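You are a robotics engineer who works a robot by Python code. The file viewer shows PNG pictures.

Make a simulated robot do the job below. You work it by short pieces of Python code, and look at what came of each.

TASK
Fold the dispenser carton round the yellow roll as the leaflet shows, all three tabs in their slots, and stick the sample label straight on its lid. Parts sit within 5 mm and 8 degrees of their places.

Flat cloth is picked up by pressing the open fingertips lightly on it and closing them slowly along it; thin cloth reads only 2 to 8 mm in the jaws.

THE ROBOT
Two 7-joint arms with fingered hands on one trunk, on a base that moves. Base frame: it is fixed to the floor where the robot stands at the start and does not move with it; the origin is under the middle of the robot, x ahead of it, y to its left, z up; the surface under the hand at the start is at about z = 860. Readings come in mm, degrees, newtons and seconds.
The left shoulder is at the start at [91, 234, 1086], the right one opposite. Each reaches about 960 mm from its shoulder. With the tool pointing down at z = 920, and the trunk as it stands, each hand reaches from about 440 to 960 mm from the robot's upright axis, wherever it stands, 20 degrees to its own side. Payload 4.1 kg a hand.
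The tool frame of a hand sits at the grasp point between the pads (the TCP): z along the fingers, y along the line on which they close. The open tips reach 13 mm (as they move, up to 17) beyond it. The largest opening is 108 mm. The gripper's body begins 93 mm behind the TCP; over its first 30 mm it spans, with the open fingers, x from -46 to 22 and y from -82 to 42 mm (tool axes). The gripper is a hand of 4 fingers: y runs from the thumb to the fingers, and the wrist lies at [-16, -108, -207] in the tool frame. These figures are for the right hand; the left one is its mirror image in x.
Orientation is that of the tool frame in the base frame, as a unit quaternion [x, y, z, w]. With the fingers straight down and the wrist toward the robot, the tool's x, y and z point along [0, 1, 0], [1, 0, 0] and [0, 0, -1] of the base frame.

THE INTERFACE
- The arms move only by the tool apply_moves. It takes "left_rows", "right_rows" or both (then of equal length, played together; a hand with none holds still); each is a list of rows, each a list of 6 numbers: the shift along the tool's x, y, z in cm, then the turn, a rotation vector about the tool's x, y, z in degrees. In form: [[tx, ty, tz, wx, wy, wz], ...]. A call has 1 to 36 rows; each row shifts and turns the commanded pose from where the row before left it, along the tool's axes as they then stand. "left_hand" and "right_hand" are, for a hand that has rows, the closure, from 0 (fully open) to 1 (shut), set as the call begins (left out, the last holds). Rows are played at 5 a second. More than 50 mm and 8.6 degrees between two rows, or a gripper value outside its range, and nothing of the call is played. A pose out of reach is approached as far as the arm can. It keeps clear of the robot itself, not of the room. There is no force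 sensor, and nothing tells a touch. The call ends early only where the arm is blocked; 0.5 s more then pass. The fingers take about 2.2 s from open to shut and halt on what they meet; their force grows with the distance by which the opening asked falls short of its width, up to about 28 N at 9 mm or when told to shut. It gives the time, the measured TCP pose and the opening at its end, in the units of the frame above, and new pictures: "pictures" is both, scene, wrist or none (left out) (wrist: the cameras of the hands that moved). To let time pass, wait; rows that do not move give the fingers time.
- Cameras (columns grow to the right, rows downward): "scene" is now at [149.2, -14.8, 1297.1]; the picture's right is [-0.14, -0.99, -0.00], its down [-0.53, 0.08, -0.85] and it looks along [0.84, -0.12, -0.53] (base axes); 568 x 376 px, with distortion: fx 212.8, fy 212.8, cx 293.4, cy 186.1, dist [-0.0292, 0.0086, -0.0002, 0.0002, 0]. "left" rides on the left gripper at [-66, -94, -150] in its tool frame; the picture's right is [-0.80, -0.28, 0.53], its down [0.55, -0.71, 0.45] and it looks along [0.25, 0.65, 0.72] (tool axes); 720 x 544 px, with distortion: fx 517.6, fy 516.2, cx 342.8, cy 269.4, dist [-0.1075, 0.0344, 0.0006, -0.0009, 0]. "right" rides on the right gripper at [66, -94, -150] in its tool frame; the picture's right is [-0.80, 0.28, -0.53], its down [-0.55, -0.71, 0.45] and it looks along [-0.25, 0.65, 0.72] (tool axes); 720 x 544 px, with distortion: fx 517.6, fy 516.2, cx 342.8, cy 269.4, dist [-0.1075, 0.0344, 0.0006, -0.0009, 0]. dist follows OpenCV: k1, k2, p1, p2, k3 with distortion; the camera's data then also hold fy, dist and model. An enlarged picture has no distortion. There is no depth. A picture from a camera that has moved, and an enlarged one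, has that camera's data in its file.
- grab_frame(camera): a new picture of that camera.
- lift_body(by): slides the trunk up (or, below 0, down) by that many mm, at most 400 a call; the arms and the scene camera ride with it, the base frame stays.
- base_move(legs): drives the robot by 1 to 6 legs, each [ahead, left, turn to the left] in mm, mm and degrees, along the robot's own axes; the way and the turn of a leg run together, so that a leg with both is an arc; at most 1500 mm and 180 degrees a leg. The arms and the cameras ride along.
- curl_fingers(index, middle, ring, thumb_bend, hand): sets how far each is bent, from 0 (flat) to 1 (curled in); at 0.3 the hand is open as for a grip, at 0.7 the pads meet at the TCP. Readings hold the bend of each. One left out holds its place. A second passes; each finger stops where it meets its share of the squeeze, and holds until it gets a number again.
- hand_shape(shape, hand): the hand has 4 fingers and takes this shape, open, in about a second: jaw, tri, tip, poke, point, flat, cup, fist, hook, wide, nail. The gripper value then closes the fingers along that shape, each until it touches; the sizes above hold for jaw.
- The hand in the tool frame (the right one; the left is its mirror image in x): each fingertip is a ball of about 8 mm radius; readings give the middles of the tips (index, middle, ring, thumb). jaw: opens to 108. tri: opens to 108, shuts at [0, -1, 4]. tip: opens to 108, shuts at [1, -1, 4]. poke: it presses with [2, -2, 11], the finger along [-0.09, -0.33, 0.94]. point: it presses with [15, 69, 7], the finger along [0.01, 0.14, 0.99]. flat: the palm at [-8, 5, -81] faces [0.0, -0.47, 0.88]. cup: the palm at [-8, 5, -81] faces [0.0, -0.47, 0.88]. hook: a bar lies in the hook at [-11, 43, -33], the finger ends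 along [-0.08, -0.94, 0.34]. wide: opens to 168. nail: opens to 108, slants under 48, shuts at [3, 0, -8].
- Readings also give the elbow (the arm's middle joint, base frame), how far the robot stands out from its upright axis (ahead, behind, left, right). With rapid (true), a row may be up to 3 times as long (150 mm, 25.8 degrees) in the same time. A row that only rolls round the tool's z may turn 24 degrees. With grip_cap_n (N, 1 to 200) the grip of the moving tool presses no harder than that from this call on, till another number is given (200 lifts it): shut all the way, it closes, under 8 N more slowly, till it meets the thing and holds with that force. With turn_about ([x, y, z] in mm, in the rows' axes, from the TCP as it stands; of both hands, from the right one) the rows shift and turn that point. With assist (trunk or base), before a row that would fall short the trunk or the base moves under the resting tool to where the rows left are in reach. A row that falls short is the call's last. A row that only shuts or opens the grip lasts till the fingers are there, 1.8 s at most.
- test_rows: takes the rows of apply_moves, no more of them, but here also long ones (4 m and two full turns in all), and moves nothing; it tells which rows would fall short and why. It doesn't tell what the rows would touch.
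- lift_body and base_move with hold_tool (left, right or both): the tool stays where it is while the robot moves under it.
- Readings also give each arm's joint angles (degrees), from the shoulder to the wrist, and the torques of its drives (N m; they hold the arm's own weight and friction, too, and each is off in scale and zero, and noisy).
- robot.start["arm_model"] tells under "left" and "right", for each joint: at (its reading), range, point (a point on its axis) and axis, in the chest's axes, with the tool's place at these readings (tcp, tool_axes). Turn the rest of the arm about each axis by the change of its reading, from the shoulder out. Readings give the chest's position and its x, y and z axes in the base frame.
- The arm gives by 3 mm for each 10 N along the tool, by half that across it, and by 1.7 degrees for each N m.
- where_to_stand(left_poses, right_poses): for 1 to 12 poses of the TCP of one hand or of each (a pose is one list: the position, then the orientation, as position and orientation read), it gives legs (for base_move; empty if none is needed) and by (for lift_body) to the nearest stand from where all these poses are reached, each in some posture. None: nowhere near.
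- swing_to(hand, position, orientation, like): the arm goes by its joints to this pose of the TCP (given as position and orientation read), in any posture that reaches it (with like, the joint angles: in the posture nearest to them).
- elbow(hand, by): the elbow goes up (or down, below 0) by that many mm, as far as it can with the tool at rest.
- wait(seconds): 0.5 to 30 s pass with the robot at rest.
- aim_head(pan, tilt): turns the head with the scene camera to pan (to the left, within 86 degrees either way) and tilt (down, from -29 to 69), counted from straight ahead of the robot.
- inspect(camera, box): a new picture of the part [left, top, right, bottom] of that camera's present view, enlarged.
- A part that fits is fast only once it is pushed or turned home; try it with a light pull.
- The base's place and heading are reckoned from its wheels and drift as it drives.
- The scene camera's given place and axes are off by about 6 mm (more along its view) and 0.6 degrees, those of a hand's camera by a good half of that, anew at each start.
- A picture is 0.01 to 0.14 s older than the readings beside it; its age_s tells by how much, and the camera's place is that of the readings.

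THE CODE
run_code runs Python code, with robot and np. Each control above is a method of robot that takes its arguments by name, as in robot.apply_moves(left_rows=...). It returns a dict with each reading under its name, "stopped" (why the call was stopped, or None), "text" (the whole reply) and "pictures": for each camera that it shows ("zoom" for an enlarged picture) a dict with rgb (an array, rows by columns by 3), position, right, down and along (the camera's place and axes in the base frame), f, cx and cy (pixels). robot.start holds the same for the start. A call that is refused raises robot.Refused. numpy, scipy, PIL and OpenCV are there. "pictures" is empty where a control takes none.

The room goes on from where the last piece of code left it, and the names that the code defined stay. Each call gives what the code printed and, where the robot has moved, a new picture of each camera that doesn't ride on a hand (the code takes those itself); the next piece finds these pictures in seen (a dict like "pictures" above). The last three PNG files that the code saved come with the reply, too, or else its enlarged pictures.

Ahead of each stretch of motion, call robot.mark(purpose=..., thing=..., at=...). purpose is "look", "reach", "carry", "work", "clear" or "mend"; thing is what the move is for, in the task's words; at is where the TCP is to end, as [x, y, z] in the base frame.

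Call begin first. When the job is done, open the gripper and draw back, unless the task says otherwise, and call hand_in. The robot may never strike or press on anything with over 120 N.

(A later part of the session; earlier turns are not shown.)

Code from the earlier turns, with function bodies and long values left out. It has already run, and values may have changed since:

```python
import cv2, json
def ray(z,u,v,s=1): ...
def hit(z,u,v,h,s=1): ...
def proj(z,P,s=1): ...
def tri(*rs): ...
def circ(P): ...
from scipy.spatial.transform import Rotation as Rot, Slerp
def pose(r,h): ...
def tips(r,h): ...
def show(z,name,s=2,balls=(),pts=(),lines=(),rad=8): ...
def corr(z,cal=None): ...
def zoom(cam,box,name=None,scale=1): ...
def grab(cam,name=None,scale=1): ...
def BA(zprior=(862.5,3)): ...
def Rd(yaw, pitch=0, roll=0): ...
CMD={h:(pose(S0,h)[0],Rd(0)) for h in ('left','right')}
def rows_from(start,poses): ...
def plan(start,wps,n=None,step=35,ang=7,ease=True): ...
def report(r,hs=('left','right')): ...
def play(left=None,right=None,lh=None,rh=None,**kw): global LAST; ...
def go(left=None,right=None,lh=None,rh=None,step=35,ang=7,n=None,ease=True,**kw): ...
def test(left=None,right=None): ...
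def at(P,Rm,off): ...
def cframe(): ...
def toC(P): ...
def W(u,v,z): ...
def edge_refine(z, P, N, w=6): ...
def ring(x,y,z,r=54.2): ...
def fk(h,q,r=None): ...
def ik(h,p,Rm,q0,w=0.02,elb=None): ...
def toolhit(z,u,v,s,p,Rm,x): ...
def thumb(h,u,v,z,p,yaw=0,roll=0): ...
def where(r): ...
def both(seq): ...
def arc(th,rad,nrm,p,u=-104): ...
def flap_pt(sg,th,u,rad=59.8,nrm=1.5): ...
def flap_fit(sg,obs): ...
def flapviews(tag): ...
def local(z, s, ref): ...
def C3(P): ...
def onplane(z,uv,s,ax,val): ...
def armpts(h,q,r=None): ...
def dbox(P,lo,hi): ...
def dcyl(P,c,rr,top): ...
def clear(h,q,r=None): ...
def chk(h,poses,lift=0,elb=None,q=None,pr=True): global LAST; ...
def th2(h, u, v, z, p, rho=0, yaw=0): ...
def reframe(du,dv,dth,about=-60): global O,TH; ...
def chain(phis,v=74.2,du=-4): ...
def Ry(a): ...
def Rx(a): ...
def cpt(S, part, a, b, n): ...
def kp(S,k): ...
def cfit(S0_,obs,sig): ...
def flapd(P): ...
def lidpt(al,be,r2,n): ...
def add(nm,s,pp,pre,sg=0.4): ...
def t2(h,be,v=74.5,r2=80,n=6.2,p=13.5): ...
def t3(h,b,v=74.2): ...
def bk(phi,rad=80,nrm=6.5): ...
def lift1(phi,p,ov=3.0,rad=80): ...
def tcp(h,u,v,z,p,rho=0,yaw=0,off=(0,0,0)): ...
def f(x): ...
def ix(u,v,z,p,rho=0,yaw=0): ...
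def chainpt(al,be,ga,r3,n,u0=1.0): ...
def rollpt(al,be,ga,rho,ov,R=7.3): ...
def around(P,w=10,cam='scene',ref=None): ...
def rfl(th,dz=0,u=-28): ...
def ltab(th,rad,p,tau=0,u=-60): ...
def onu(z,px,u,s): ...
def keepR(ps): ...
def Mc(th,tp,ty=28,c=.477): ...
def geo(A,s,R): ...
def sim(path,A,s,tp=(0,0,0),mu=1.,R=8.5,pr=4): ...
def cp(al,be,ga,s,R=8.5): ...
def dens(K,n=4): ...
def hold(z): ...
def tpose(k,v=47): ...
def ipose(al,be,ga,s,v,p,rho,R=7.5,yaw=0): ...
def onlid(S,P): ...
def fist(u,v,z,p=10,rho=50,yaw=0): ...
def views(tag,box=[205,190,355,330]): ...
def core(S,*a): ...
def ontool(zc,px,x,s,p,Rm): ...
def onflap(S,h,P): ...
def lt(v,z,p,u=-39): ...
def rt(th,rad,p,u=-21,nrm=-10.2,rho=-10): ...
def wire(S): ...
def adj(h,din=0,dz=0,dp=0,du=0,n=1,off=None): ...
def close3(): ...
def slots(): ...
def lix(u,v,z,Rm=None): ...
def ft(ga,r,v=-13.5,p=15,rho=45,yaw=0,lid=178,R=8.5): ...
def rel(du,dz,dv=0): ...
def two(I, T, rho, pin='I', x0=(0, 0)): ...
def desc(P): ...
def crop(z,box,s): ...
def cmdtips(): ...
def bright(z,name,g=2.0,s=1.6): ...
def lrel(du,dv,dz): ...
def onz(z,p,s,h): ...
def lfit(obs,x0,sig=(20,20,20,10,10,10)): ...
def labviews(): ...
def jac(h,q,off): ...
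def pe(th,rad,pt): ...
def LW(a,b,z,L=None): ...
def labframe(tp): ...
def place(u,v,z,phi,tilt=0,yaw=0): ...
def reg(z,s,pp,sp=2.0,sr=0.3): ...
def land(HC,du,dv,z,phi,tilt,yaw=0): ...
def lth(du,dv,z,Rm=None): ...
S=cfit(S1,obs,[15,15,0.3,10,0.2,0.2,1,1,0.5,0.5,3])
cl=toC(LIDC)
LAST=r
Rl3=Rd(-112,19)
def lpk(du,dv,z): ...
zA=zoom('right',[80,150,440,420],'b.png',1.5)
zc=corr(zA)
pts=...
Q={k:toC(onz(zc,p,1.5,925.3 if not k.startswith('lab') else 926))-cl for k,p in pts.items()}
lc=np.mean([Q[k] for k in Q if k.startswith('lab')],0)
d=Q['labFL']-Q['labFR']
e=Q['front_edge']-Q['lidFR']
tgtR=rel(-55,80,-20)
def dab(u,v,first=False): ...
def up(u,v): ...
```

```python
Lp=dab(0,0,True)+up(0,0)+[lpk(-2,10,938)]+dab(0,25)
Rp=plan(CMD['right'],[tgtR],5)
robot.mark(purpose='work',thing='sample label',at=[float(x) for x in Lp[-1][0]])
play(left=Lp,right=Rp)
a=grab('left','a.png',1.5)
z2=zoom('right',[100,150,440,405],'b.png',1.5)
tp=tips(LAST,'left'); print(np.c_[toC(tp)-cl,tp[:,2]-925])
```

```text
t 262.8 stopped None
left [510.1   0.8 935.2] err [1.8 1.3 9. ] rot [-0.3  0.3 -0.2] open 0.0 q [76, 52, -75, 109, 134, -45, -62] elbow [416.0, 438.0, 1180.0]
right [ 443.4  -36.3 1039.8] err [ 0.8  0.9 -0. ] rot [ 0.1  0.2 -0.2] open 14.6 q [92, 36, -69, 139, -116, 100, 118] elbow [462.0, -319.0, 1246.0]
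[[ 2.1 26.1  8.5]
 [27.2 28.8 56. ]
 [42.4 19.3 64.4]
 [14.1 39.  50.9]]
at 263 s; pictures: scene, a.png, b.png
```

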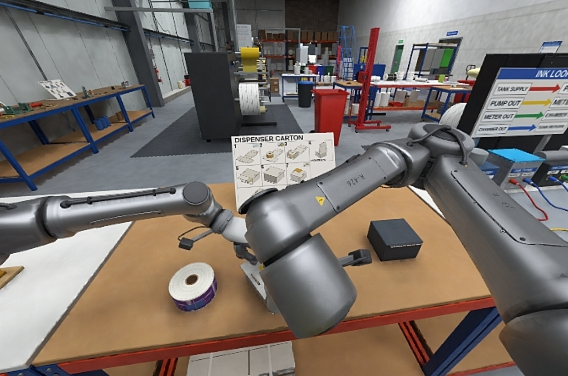

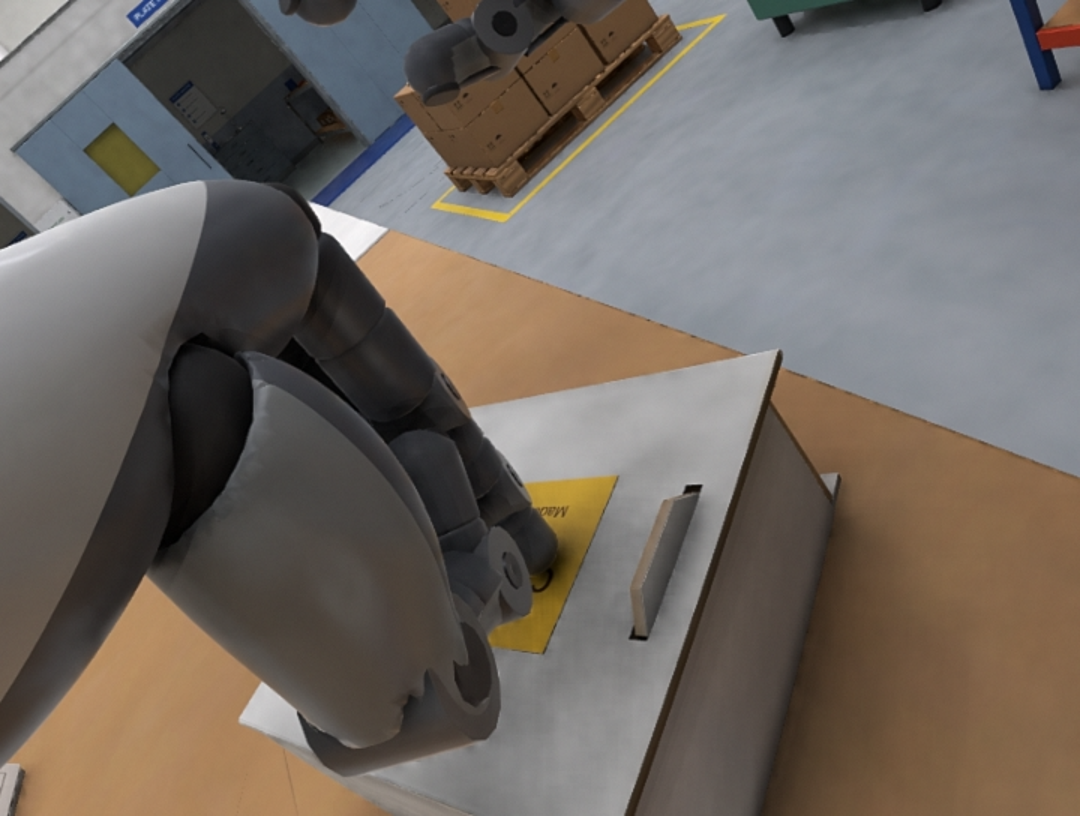

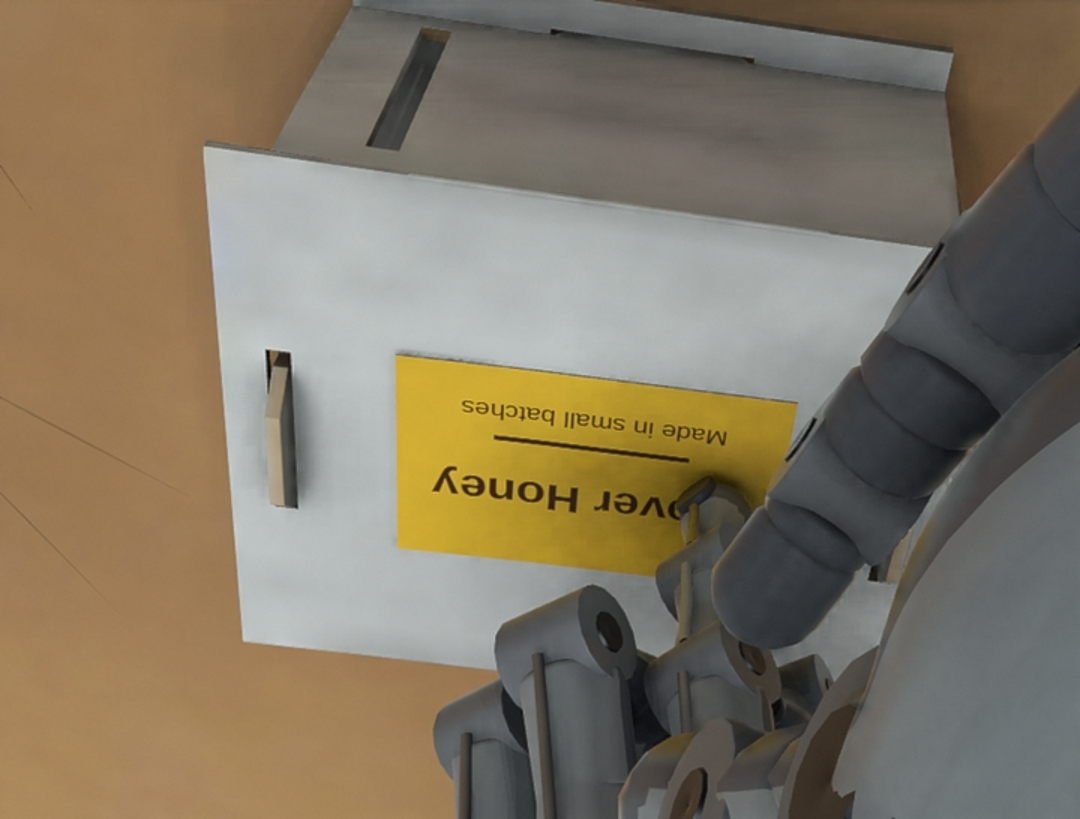

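```python
seq=[(-17,25),(-17,0),(-17,-25),(17,-25),(17,0),(17,25)]
prev=(0,25)
def leg(prev,nx):
    return up(*prev)+[lpk((prev[0]+nx[0])/2-2,(prev[1]+nx[1])/2-2.2,938)]+[lpk(nx[0]-2,nx[1]-2.2,936)]+dab(*nx,True)
Lp=[]
for nx in seq[:3]:
    Lp+=leg(prev,nx);prev=nx
print(len(Lp))
robot.mark(purpose='work',thing='sample label',at=[float(x) for x in Lp[-1][0]])
play(left=Lp)
a=grab('left','a.png',1.5)
z2=zoom('right',[100,150,440,405],'b.png',1.5)
tp=tips(LAST,'left'); print(np.c_[toC(tp)-cl,tp[:,2]-925])
```

```text
33
t 269.5 stopped None
left [521.1 -51.3 933.9] err [1.6 0.8 7.7] rot [-0.6  0.2  0. ] open 0.0 q [78, 44, -76, 104, 132, -44, -59] elbow [438.0, 393.0, 1179.0]
[[-14.9 -26.    6.5]
 [ 10.  -21.5  54.6]
 [ 25.2 -31.1  63. ]
 [ -3.1 -11.2  49.6]]
at 270 s; pictures: scene, a.png, b.png
```

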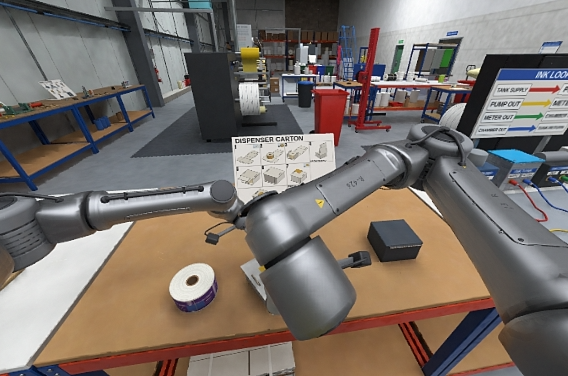

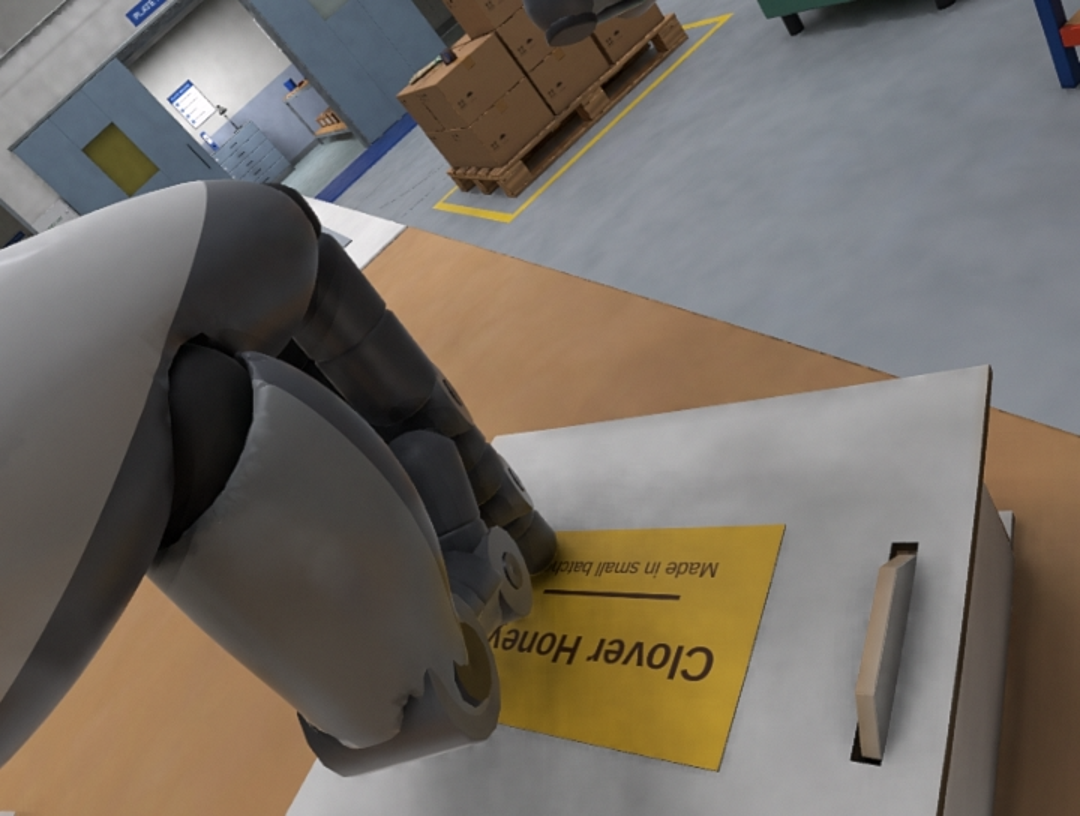

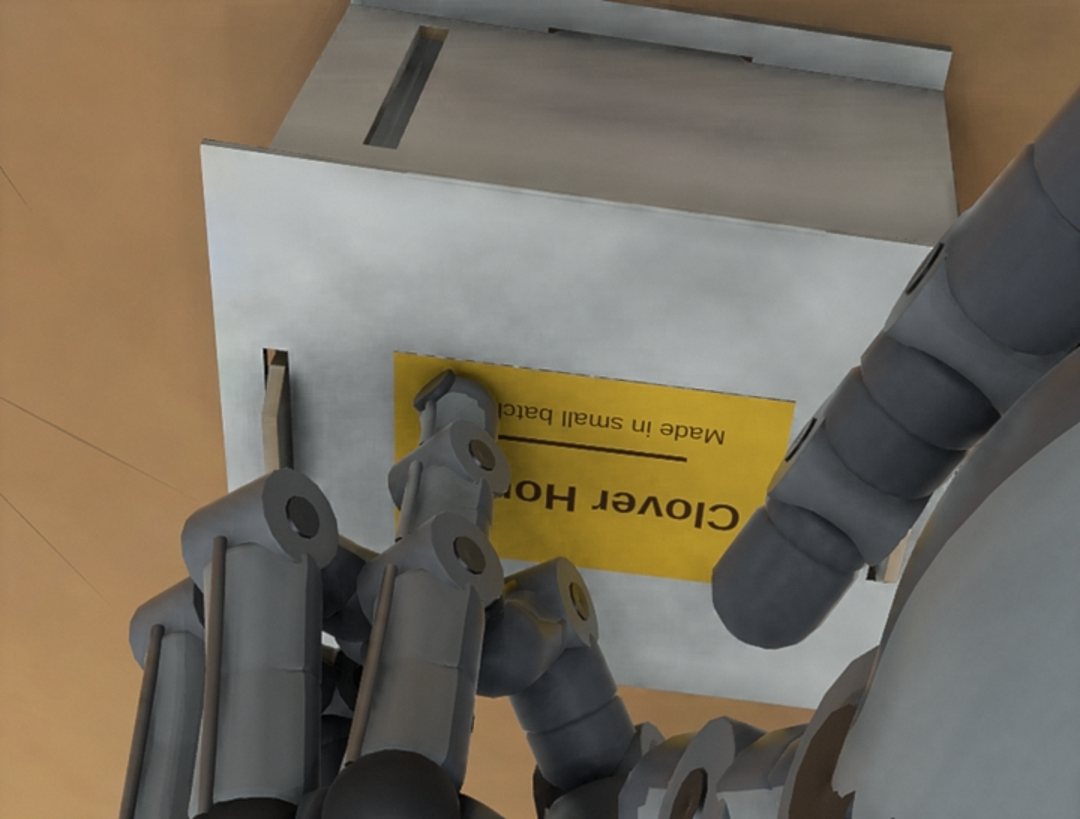

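```python
Lp=[]
for nx in seq[3:]:
    Lp+=leg(prev,nx);prev=nx
robot.mark(purpose='work',thing='sample label',at=[float(x) for x in Lp[-1][0]])
play(left=Lp)
a=grab('left','a.png',1.5)
z2=zoom('right',[100,150,440,405],'b.png',1.5)
tp=tips(LAST,'left'); print(np.c_[toC(tp)-cl,tp[:,2]-925])
```

```text
t 276.4 stopped None
left [524.6   9.3 936. ] err [1.7 1.  9.8] rot [-0.6  0.2  0. ] open 0.0 q [76, 51, -74, 106, 135, -48, -64] elbow [416.0, 438.0, 1179.0]
[[18.3 25.   7.8]
 [44.2 28.6 56.7]
 [59.4 19.1 65.1]
 [31.1 38.9 51.7]]
at 276 s; pictures: scene, a.png, b.png
```

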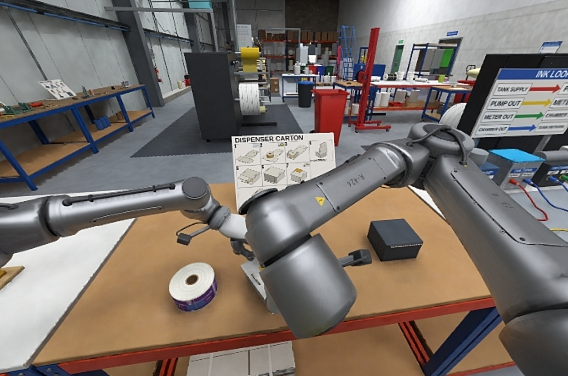

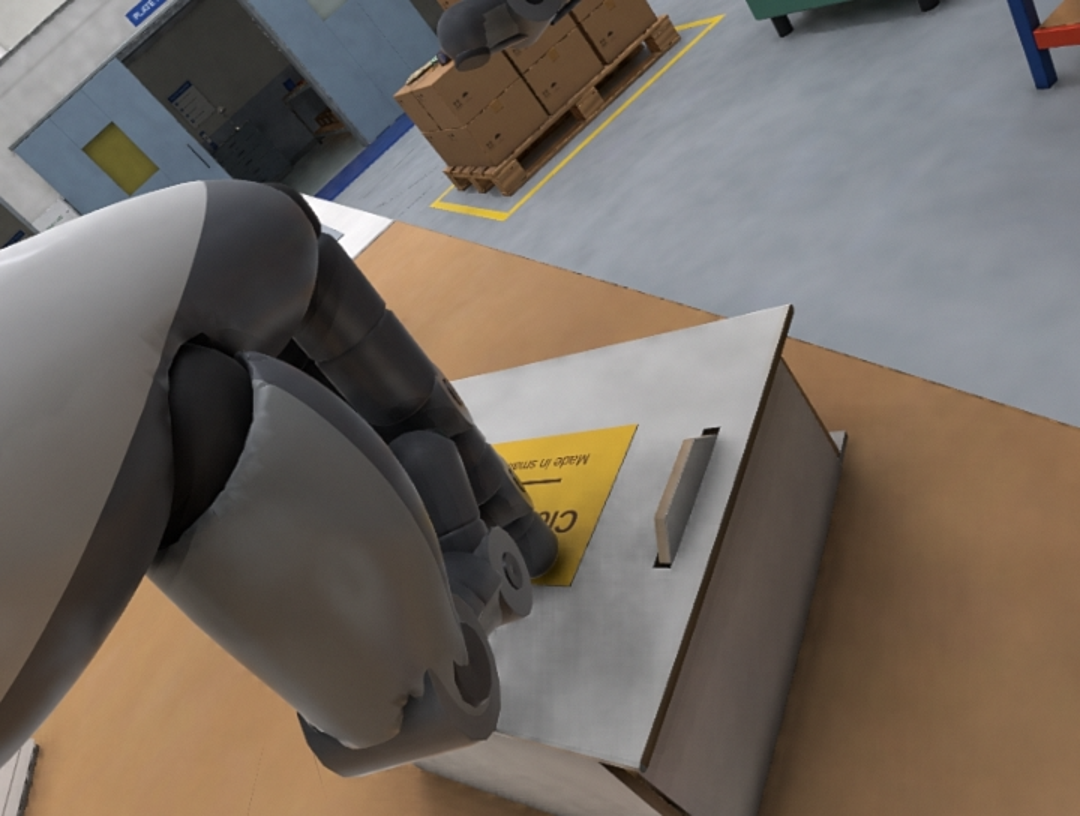

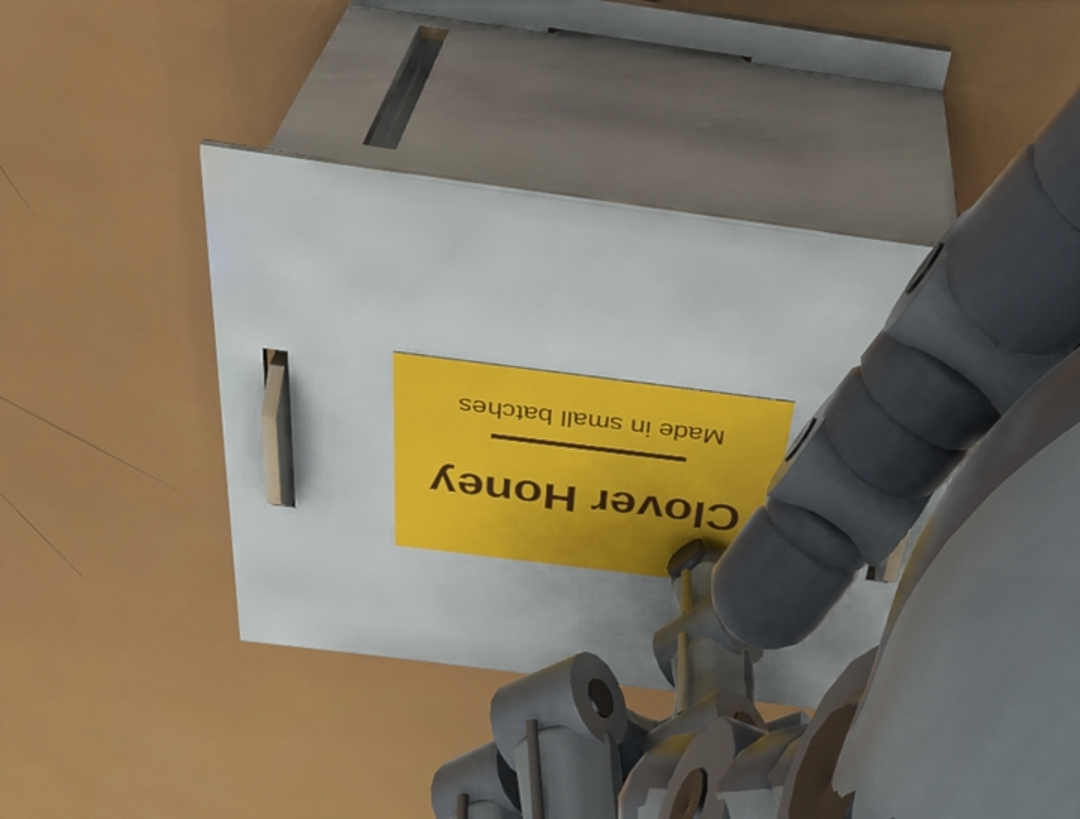

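```python
t=lpk(30,55,1000)
chk('left',[t])
robot.mark(purpose='clear',thing='sample label',at=[float(x) for x in t[0]])
go(left=[lpk(15,22.8,934),lpk(17,26,955),t],step=25)
zl=grab('left','a.png',1.5)
z2=zoom('right',[100,150,440,405],'b.png',1.5)
z3=zoom('right',[215,245,365,345],'c.png',1.5)
```

```text
left [ 519.   44. 1002.] [ 79.  58. -70. 108. 140. -54. -62.] 0.0 elb 1215 [(167, 'hand', 'purple'), (174, 'cam', 'purple')]
t 277.9 stopped None
left [ 519.9   44.1 1002.3] err [0.8 0.5 0.1] rot [-0.  -0.1 -0. ] open 0.0 q [79, 58, -70, 109, 140, -53, -62] elbow [396.0, 467.0, 1219.0]
at 278 s; pictures: scene, a.png, b.png, c.png
```

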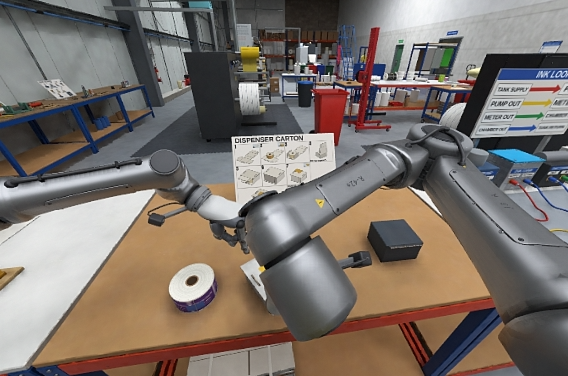

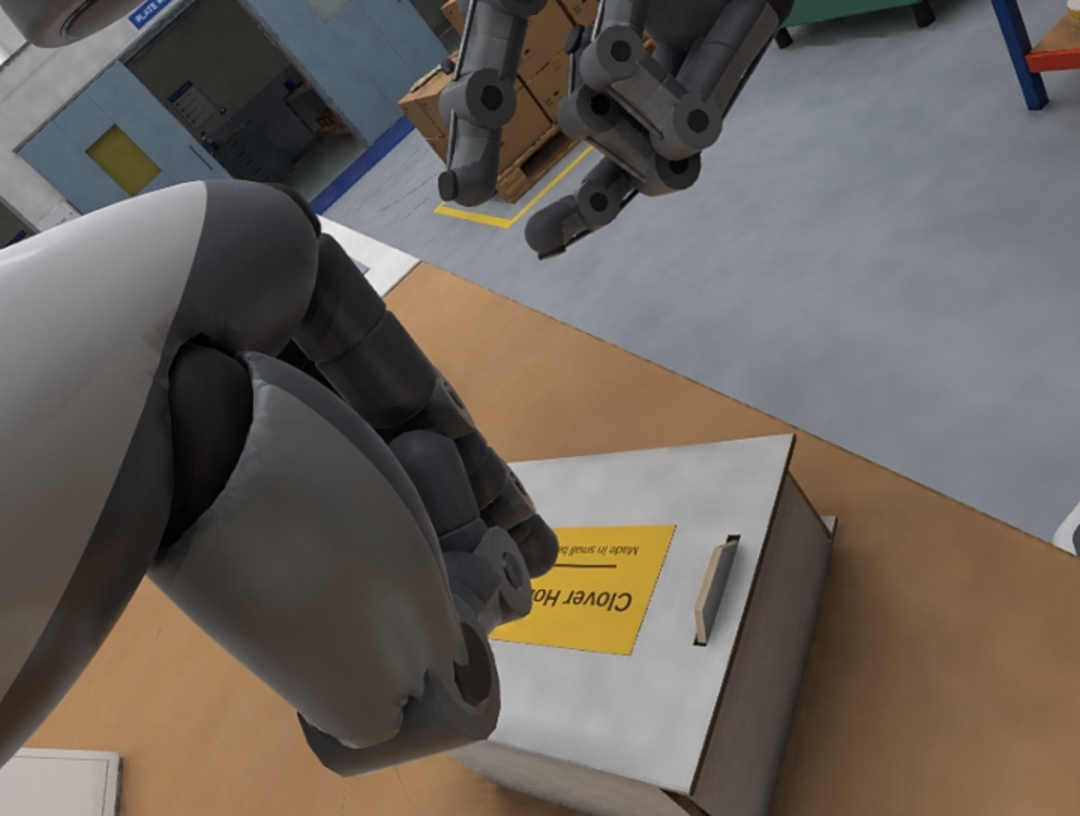

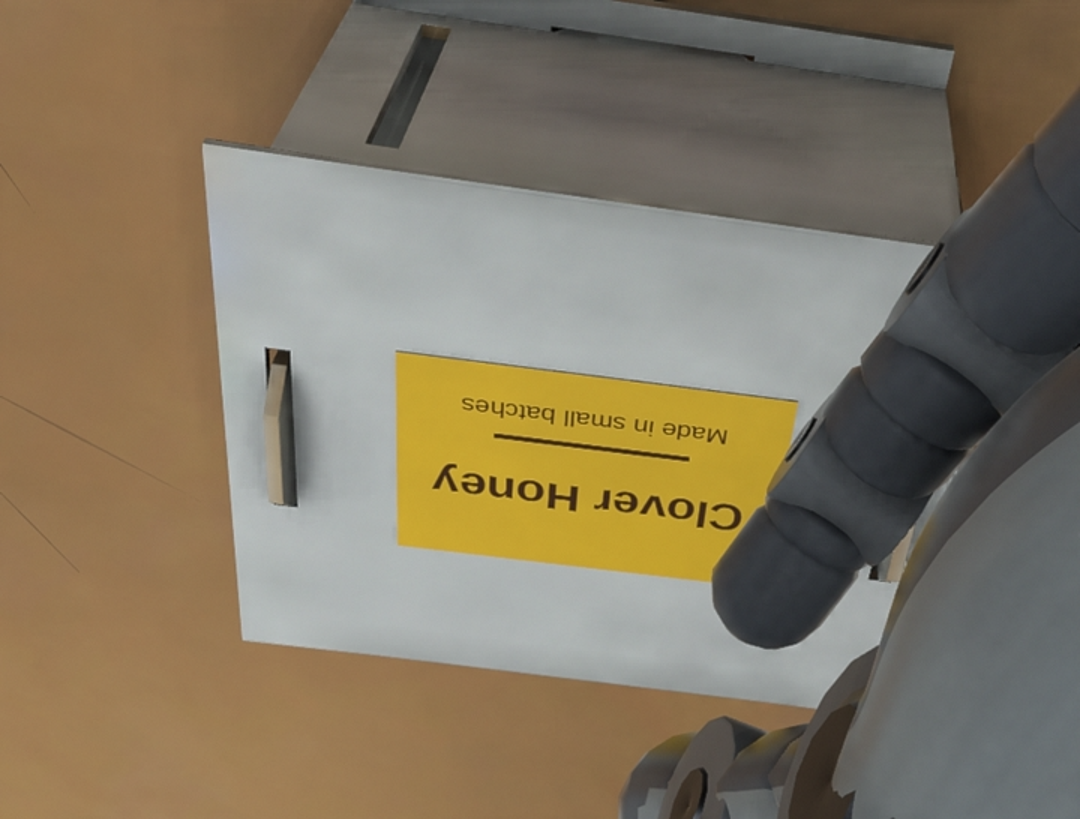

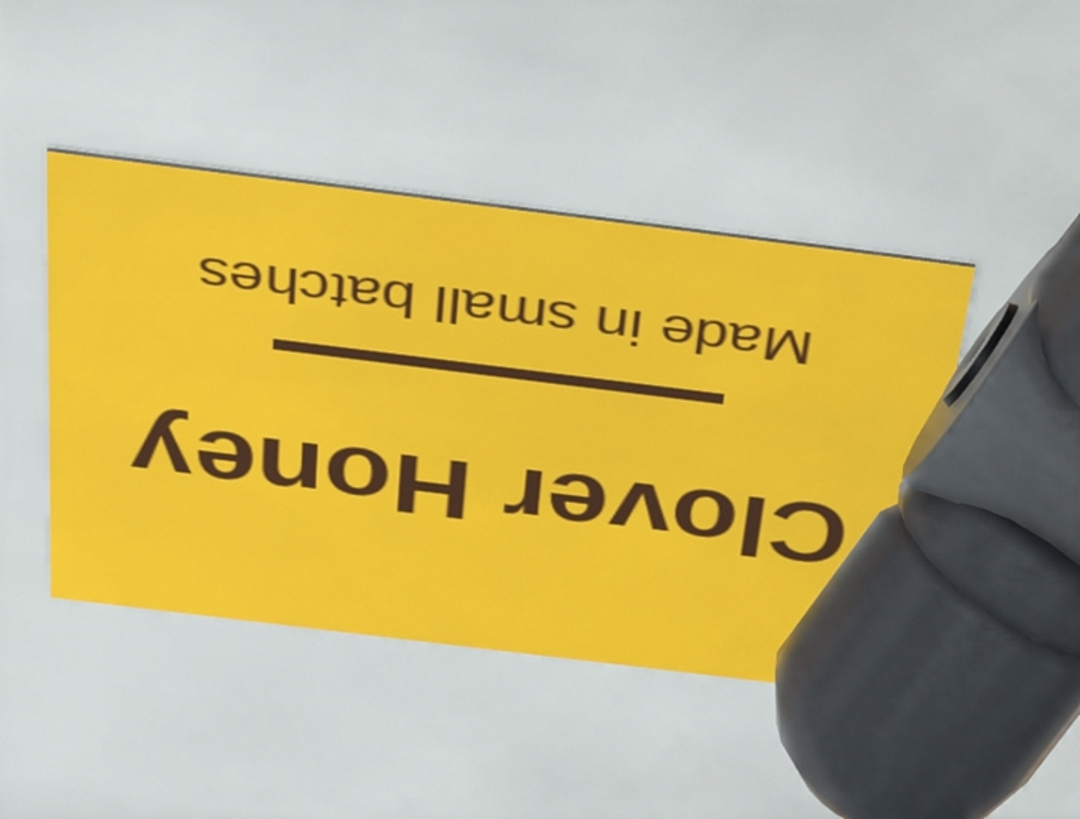

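```python
z3=zoom('right',[190,120,410,260],'a.png',1.5)
pR,RR=CMD['right']
def rz(a): return Rot.from_euler('z',a,degrees=True).as_matrix()
wR=[(np.array([480,-90,1070.]),RR),(np.array([535,-170,1085.]),RR),(np.array([570,-270,1090.]),RR)]
wL=[(np.array([525,100,1050.]),Rl3),(np.array([530,190,1080.]),Rl3)]
N=9
PR=plan(CMD['right'],wR,N);PL=plan(CMD['left'],wL,N)
print(len(PR),len(PL))
chk('right',PR);chk('left',PL)
test(left=PL,right=PR)
```

```text
9 9
right [ 454.  -53. 1051.] [  91.   42.  -68.  139. -115.   97.  113.] 0.0 elb 1256 [(161, 'hand', 'flap'), (170, 'hand', 'roll')]
right [ 469.  -74. 1064.] [  90.   48.  -66.  139. -114.   94.  108.] 0.0 elb 1264 [(172, 'hand', 'roll'), (173, 'hand', 'flap')]
right [ 487. -100. 1073.] [  89.   55.  -65.  138. -112.   90.  102.] 0.0 elb 1269 [(172, 'hand', 'roll'), (188, 'hand', 'flap')]
right [ 508. -128. 1079.] [  87.   62.  -64.  136. -111.   85.   94.] 0.0 elb 1270 [(174, 'hand', 'roll'), (195, 'hand', 'flap')]
right [ 529. -158. 1084.] [  85.   68.  -63.  134. -110.   80.   87.] 0.0 elb 1271 [(179, 'hand', 'roll'), (193, 'hand', 'flap')]
right [ 544. -190. 1087.] [  82.   74.  -63.  132. -108.   76.   80.] 0.0 elb 1272 [(189, 'hand', 'roll'), (192, 'hand', 'flap')]
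right [ 556. -220. 1089.] [  80.   80.  -63.  130. -107.   71.   73.] 0.0 elb 1273 [(181, 'hand', 'disp'), (184, 'hand', 'label')]
right [ 565. -248. 1090.] [  78.   84.  -63.  128. -105.   68.   67.] 0.0 elb 1276 [(166, 'hand', 'disp'), (167, 'hand', 'label')]
right [ 570. -270. 1090.] [  77.   87.  -63.  126. -103.   65.   63.] 0.0 elb 1278 [(156, 'hand', 'label'), (157, 'hand', 'disp')]
left [ 520.   53. 1013.] [ 79.  59. -69. 108. 141. -55. -62.] 0.0 elb 1220 [(177, 'hand', 'purple'), (185, 'cam', 'purple')]
left [ 522.   66. 1025.] [ 80.  61. -68. 108. 143. -57. -63.] 0.0 elb 1226 [(190, 'hand', 'purple'), (198, 'cam', 'purple')]
left [ 523.   81. 1038.] [ 80.  63. -67. 107. 144. -59. -63.] 0.0 elb 1232 [(203, 'hand', 'purple'), (211, 'cam', 'purple')]
left [ 525.   99. 1050.] [ 80.  65. -66. 107. 146. -62. -64.] 0.0 elb 1237 [(214, 'hand', 'purple'), (222, 'cam', 'purple')]
left [ 526.  119. 1059.] [ 80.  67. -65. 106. 147. -65. -66.] 0.0 elb 1241 [(224, 'hand', 'purple'), (232, 'cam', 'purple')]
left [ 528.  139. 1067.] [ 80.  69. -64. 105. 148. -67. -67.] 0.0 elb 1245 [(232, 'hand', 'purple'), (243, 'cam', 'purple')]
left [ 529.  158. 1074.] [ 79.  70. -64. 104. 150. -70. -68.] 0.0 elb 1248 [(239, 'hand', 'purple'), (253, 'cam', 'purple')]
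left [ 529.  176. 1078.] [ 79.  72. -63. 103. 151. -72. -69.] 0.0 elb 1250 [(246, 'hand', 'purple'), (262, 'cam', 'purple')]
left [ 530.  190. 1080.] [ 78.  73. -63. 102. 151. -74. -71.] 0.0 elb 1251 [(251, 'hand', 'purple'), (268, 'cam', 'purple')]
every row is in reach
left fingertips at the last pose, as now bent (base frame): [[528.0, 192.0, 1076.0], [548.0, 206.0, 1125.0], [566.0, 206.0, 1134.0], [532.0, 209.0, 1120.0]]
right fingertips at the last pose, as now bent (base frame): [[569.0, -268.0, 1074.0], [522.0, -264.0, 1109.0], [513.0, -248.0, 1117.0], [578.0, -271.0, 1103.0]]
at 278 s; pictures: scene, a.png
```

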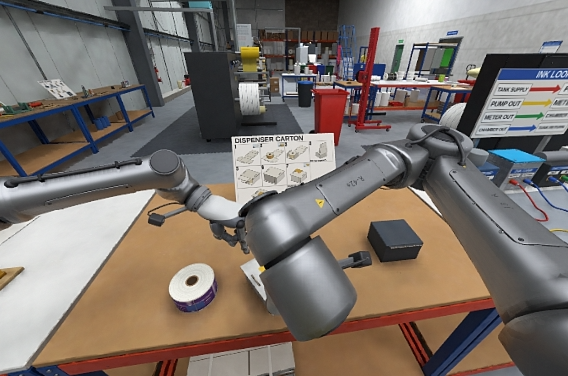

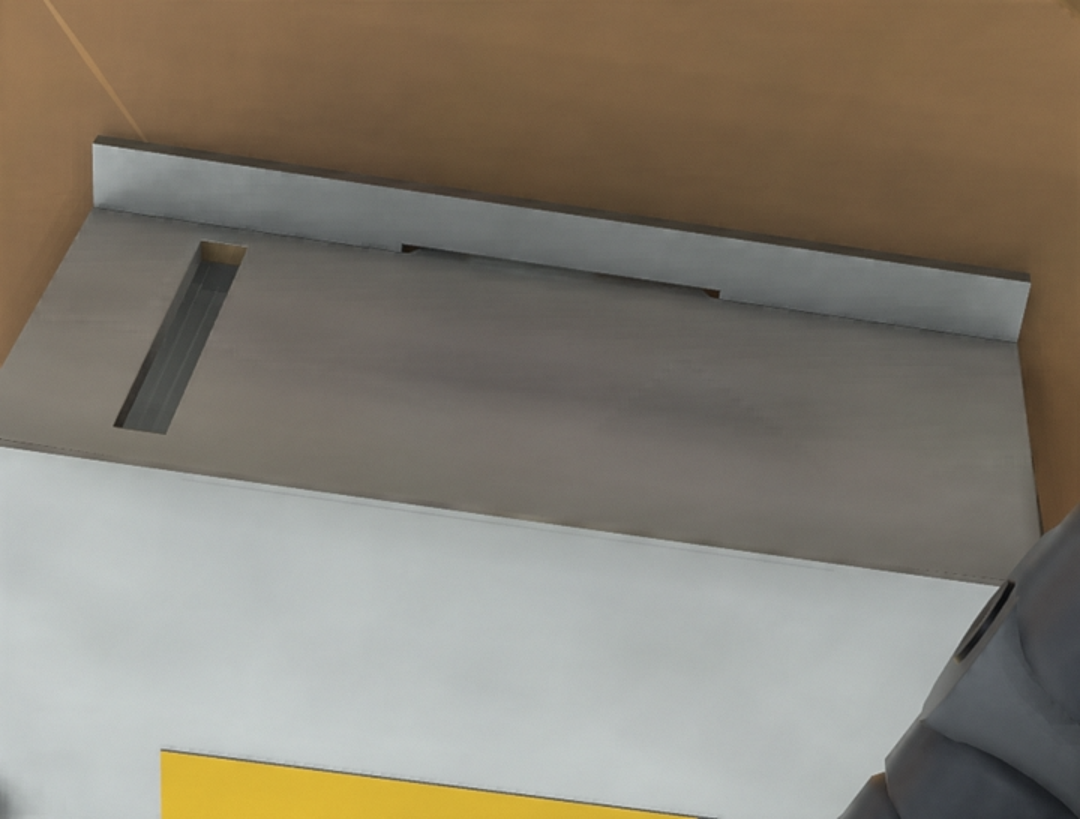

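```python
robot.mark(purpose='clear',thing='dispenser carton',at=[float(x) for x in PR[-1][0]])
play(left=PL,right=PR,rh=0.0,lh=0.0)
print(LAST['left_shape'],LAST['left_opening'],LAST['left_bend'])
zs=zoom('scene',[228,235,318,325],'a.png',1.5)
zw=zoom('scene',[150,190,450,340],'b.png',1.5)
```

```text
t 280.7 stopped None
left [ 532.2  189.9 1079. ] err [ 2.2 -0.1 -1. ] rot [ 0.   0.1 -0. ] open 0.0 q [79, 74, -63, 102, 152, -74, -70] elbow [322.0, 534.0, 1249.0]
right [ 568.9 -268.9 1089.2] err [-1.1  1.1 -0.8] rot [ 0.1 -0.  -0.1] open 104.0 q [77, 88, -62, 127, -103, 66, 64] elbow [245.0, -577.0, 1274.0]
poke 0.0 [0.71, 0.93, 0.95, 1.0]
at 281 s; pictures: scene, a.png, b.png
```

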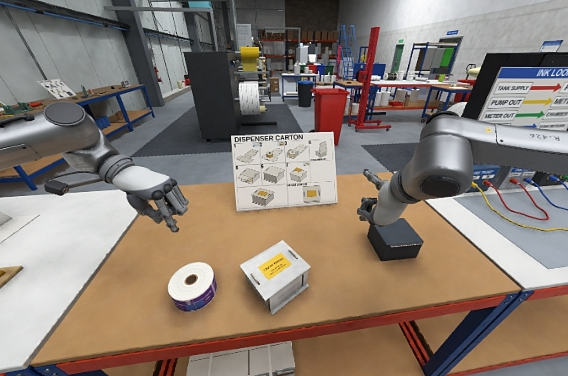

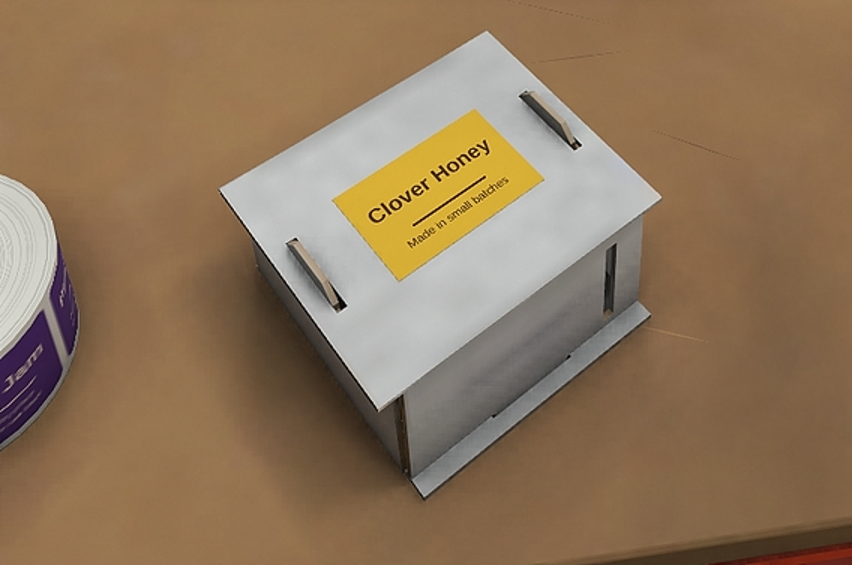

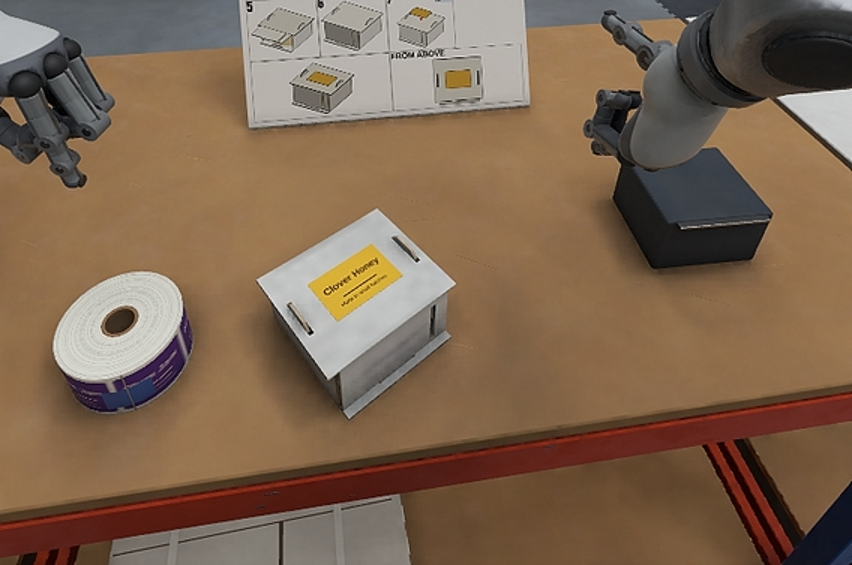

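```python
robot.mark(purpose='clear',thing='dispenser carton',at=[float(x) for x in CMD['left'][0]])
r=robot.hand_shape(shape='jaw',hand='left'); print(r['left_opening'],r['right_opening'],r['stopped'])
lid=np.float32([[379,409],[662,197],[487,31],[220,190]]); LL=np.float32([[-61.5,71.8],[-61.5,-71.8],[61.5,-71.8],[61.5,71.8]])
Hh=cv2.getPerspectiveTransform(lid,LL)
lab=cv2.perspectiveTransform(np.float32([[[399,281],[544,180],[476,109],[332,199]]]),Hh)[0]
print(lab.round(1),lab.mean(0).round(1)); d=(lab[0]-lab[1]+lab[3]-lab[2]);print('yaw',np.degrees(np.arctan2(-d[0],d[1])))
zoom('scene',[232,160,342,215],'a.png',1.8)
zoom('scene',[228,235,318,325],'b.png',1.5);
```

```text
101.0 104.0 None
[[-23.   36.9]
 [-22.8 -38.4]
 [ 26.7 -39. ]
 [ 27.1  37.2]] [ 2.  -0.8]
yaw -0.09631826
at 282 s; pictures: scene, a.png, b.png
```

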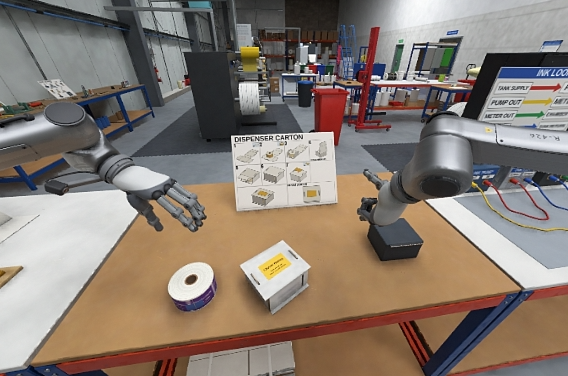

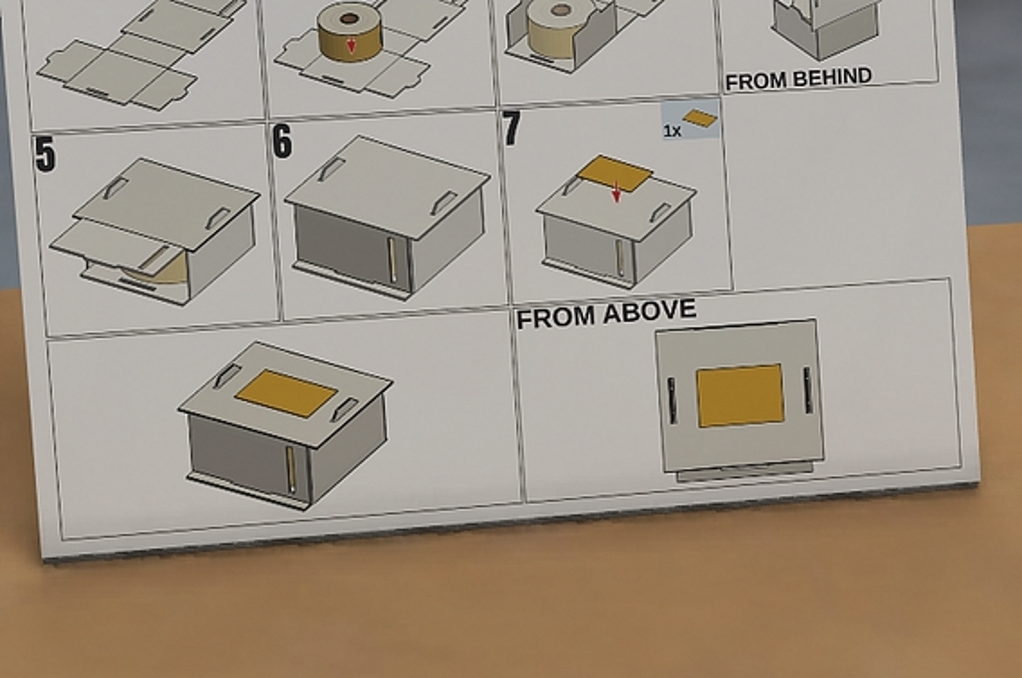

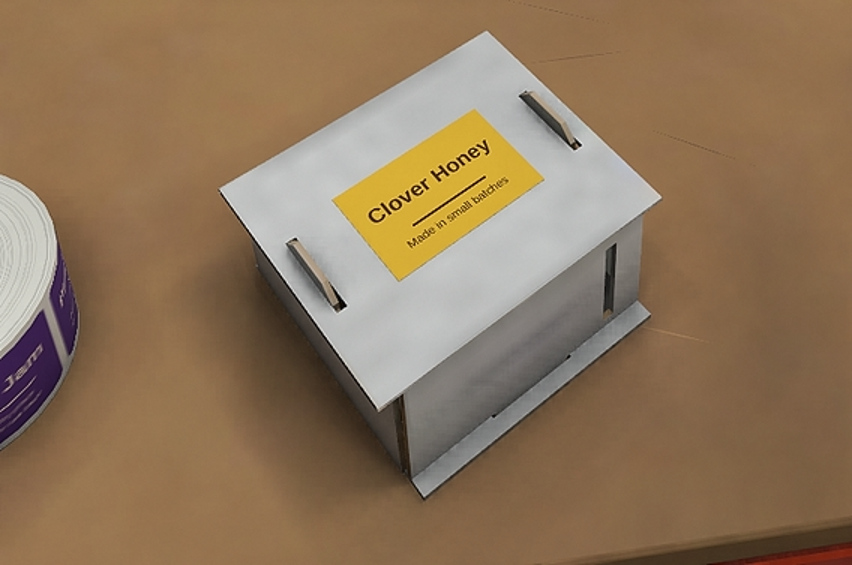

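Request:
hand_in()

```text
Handed in.
```

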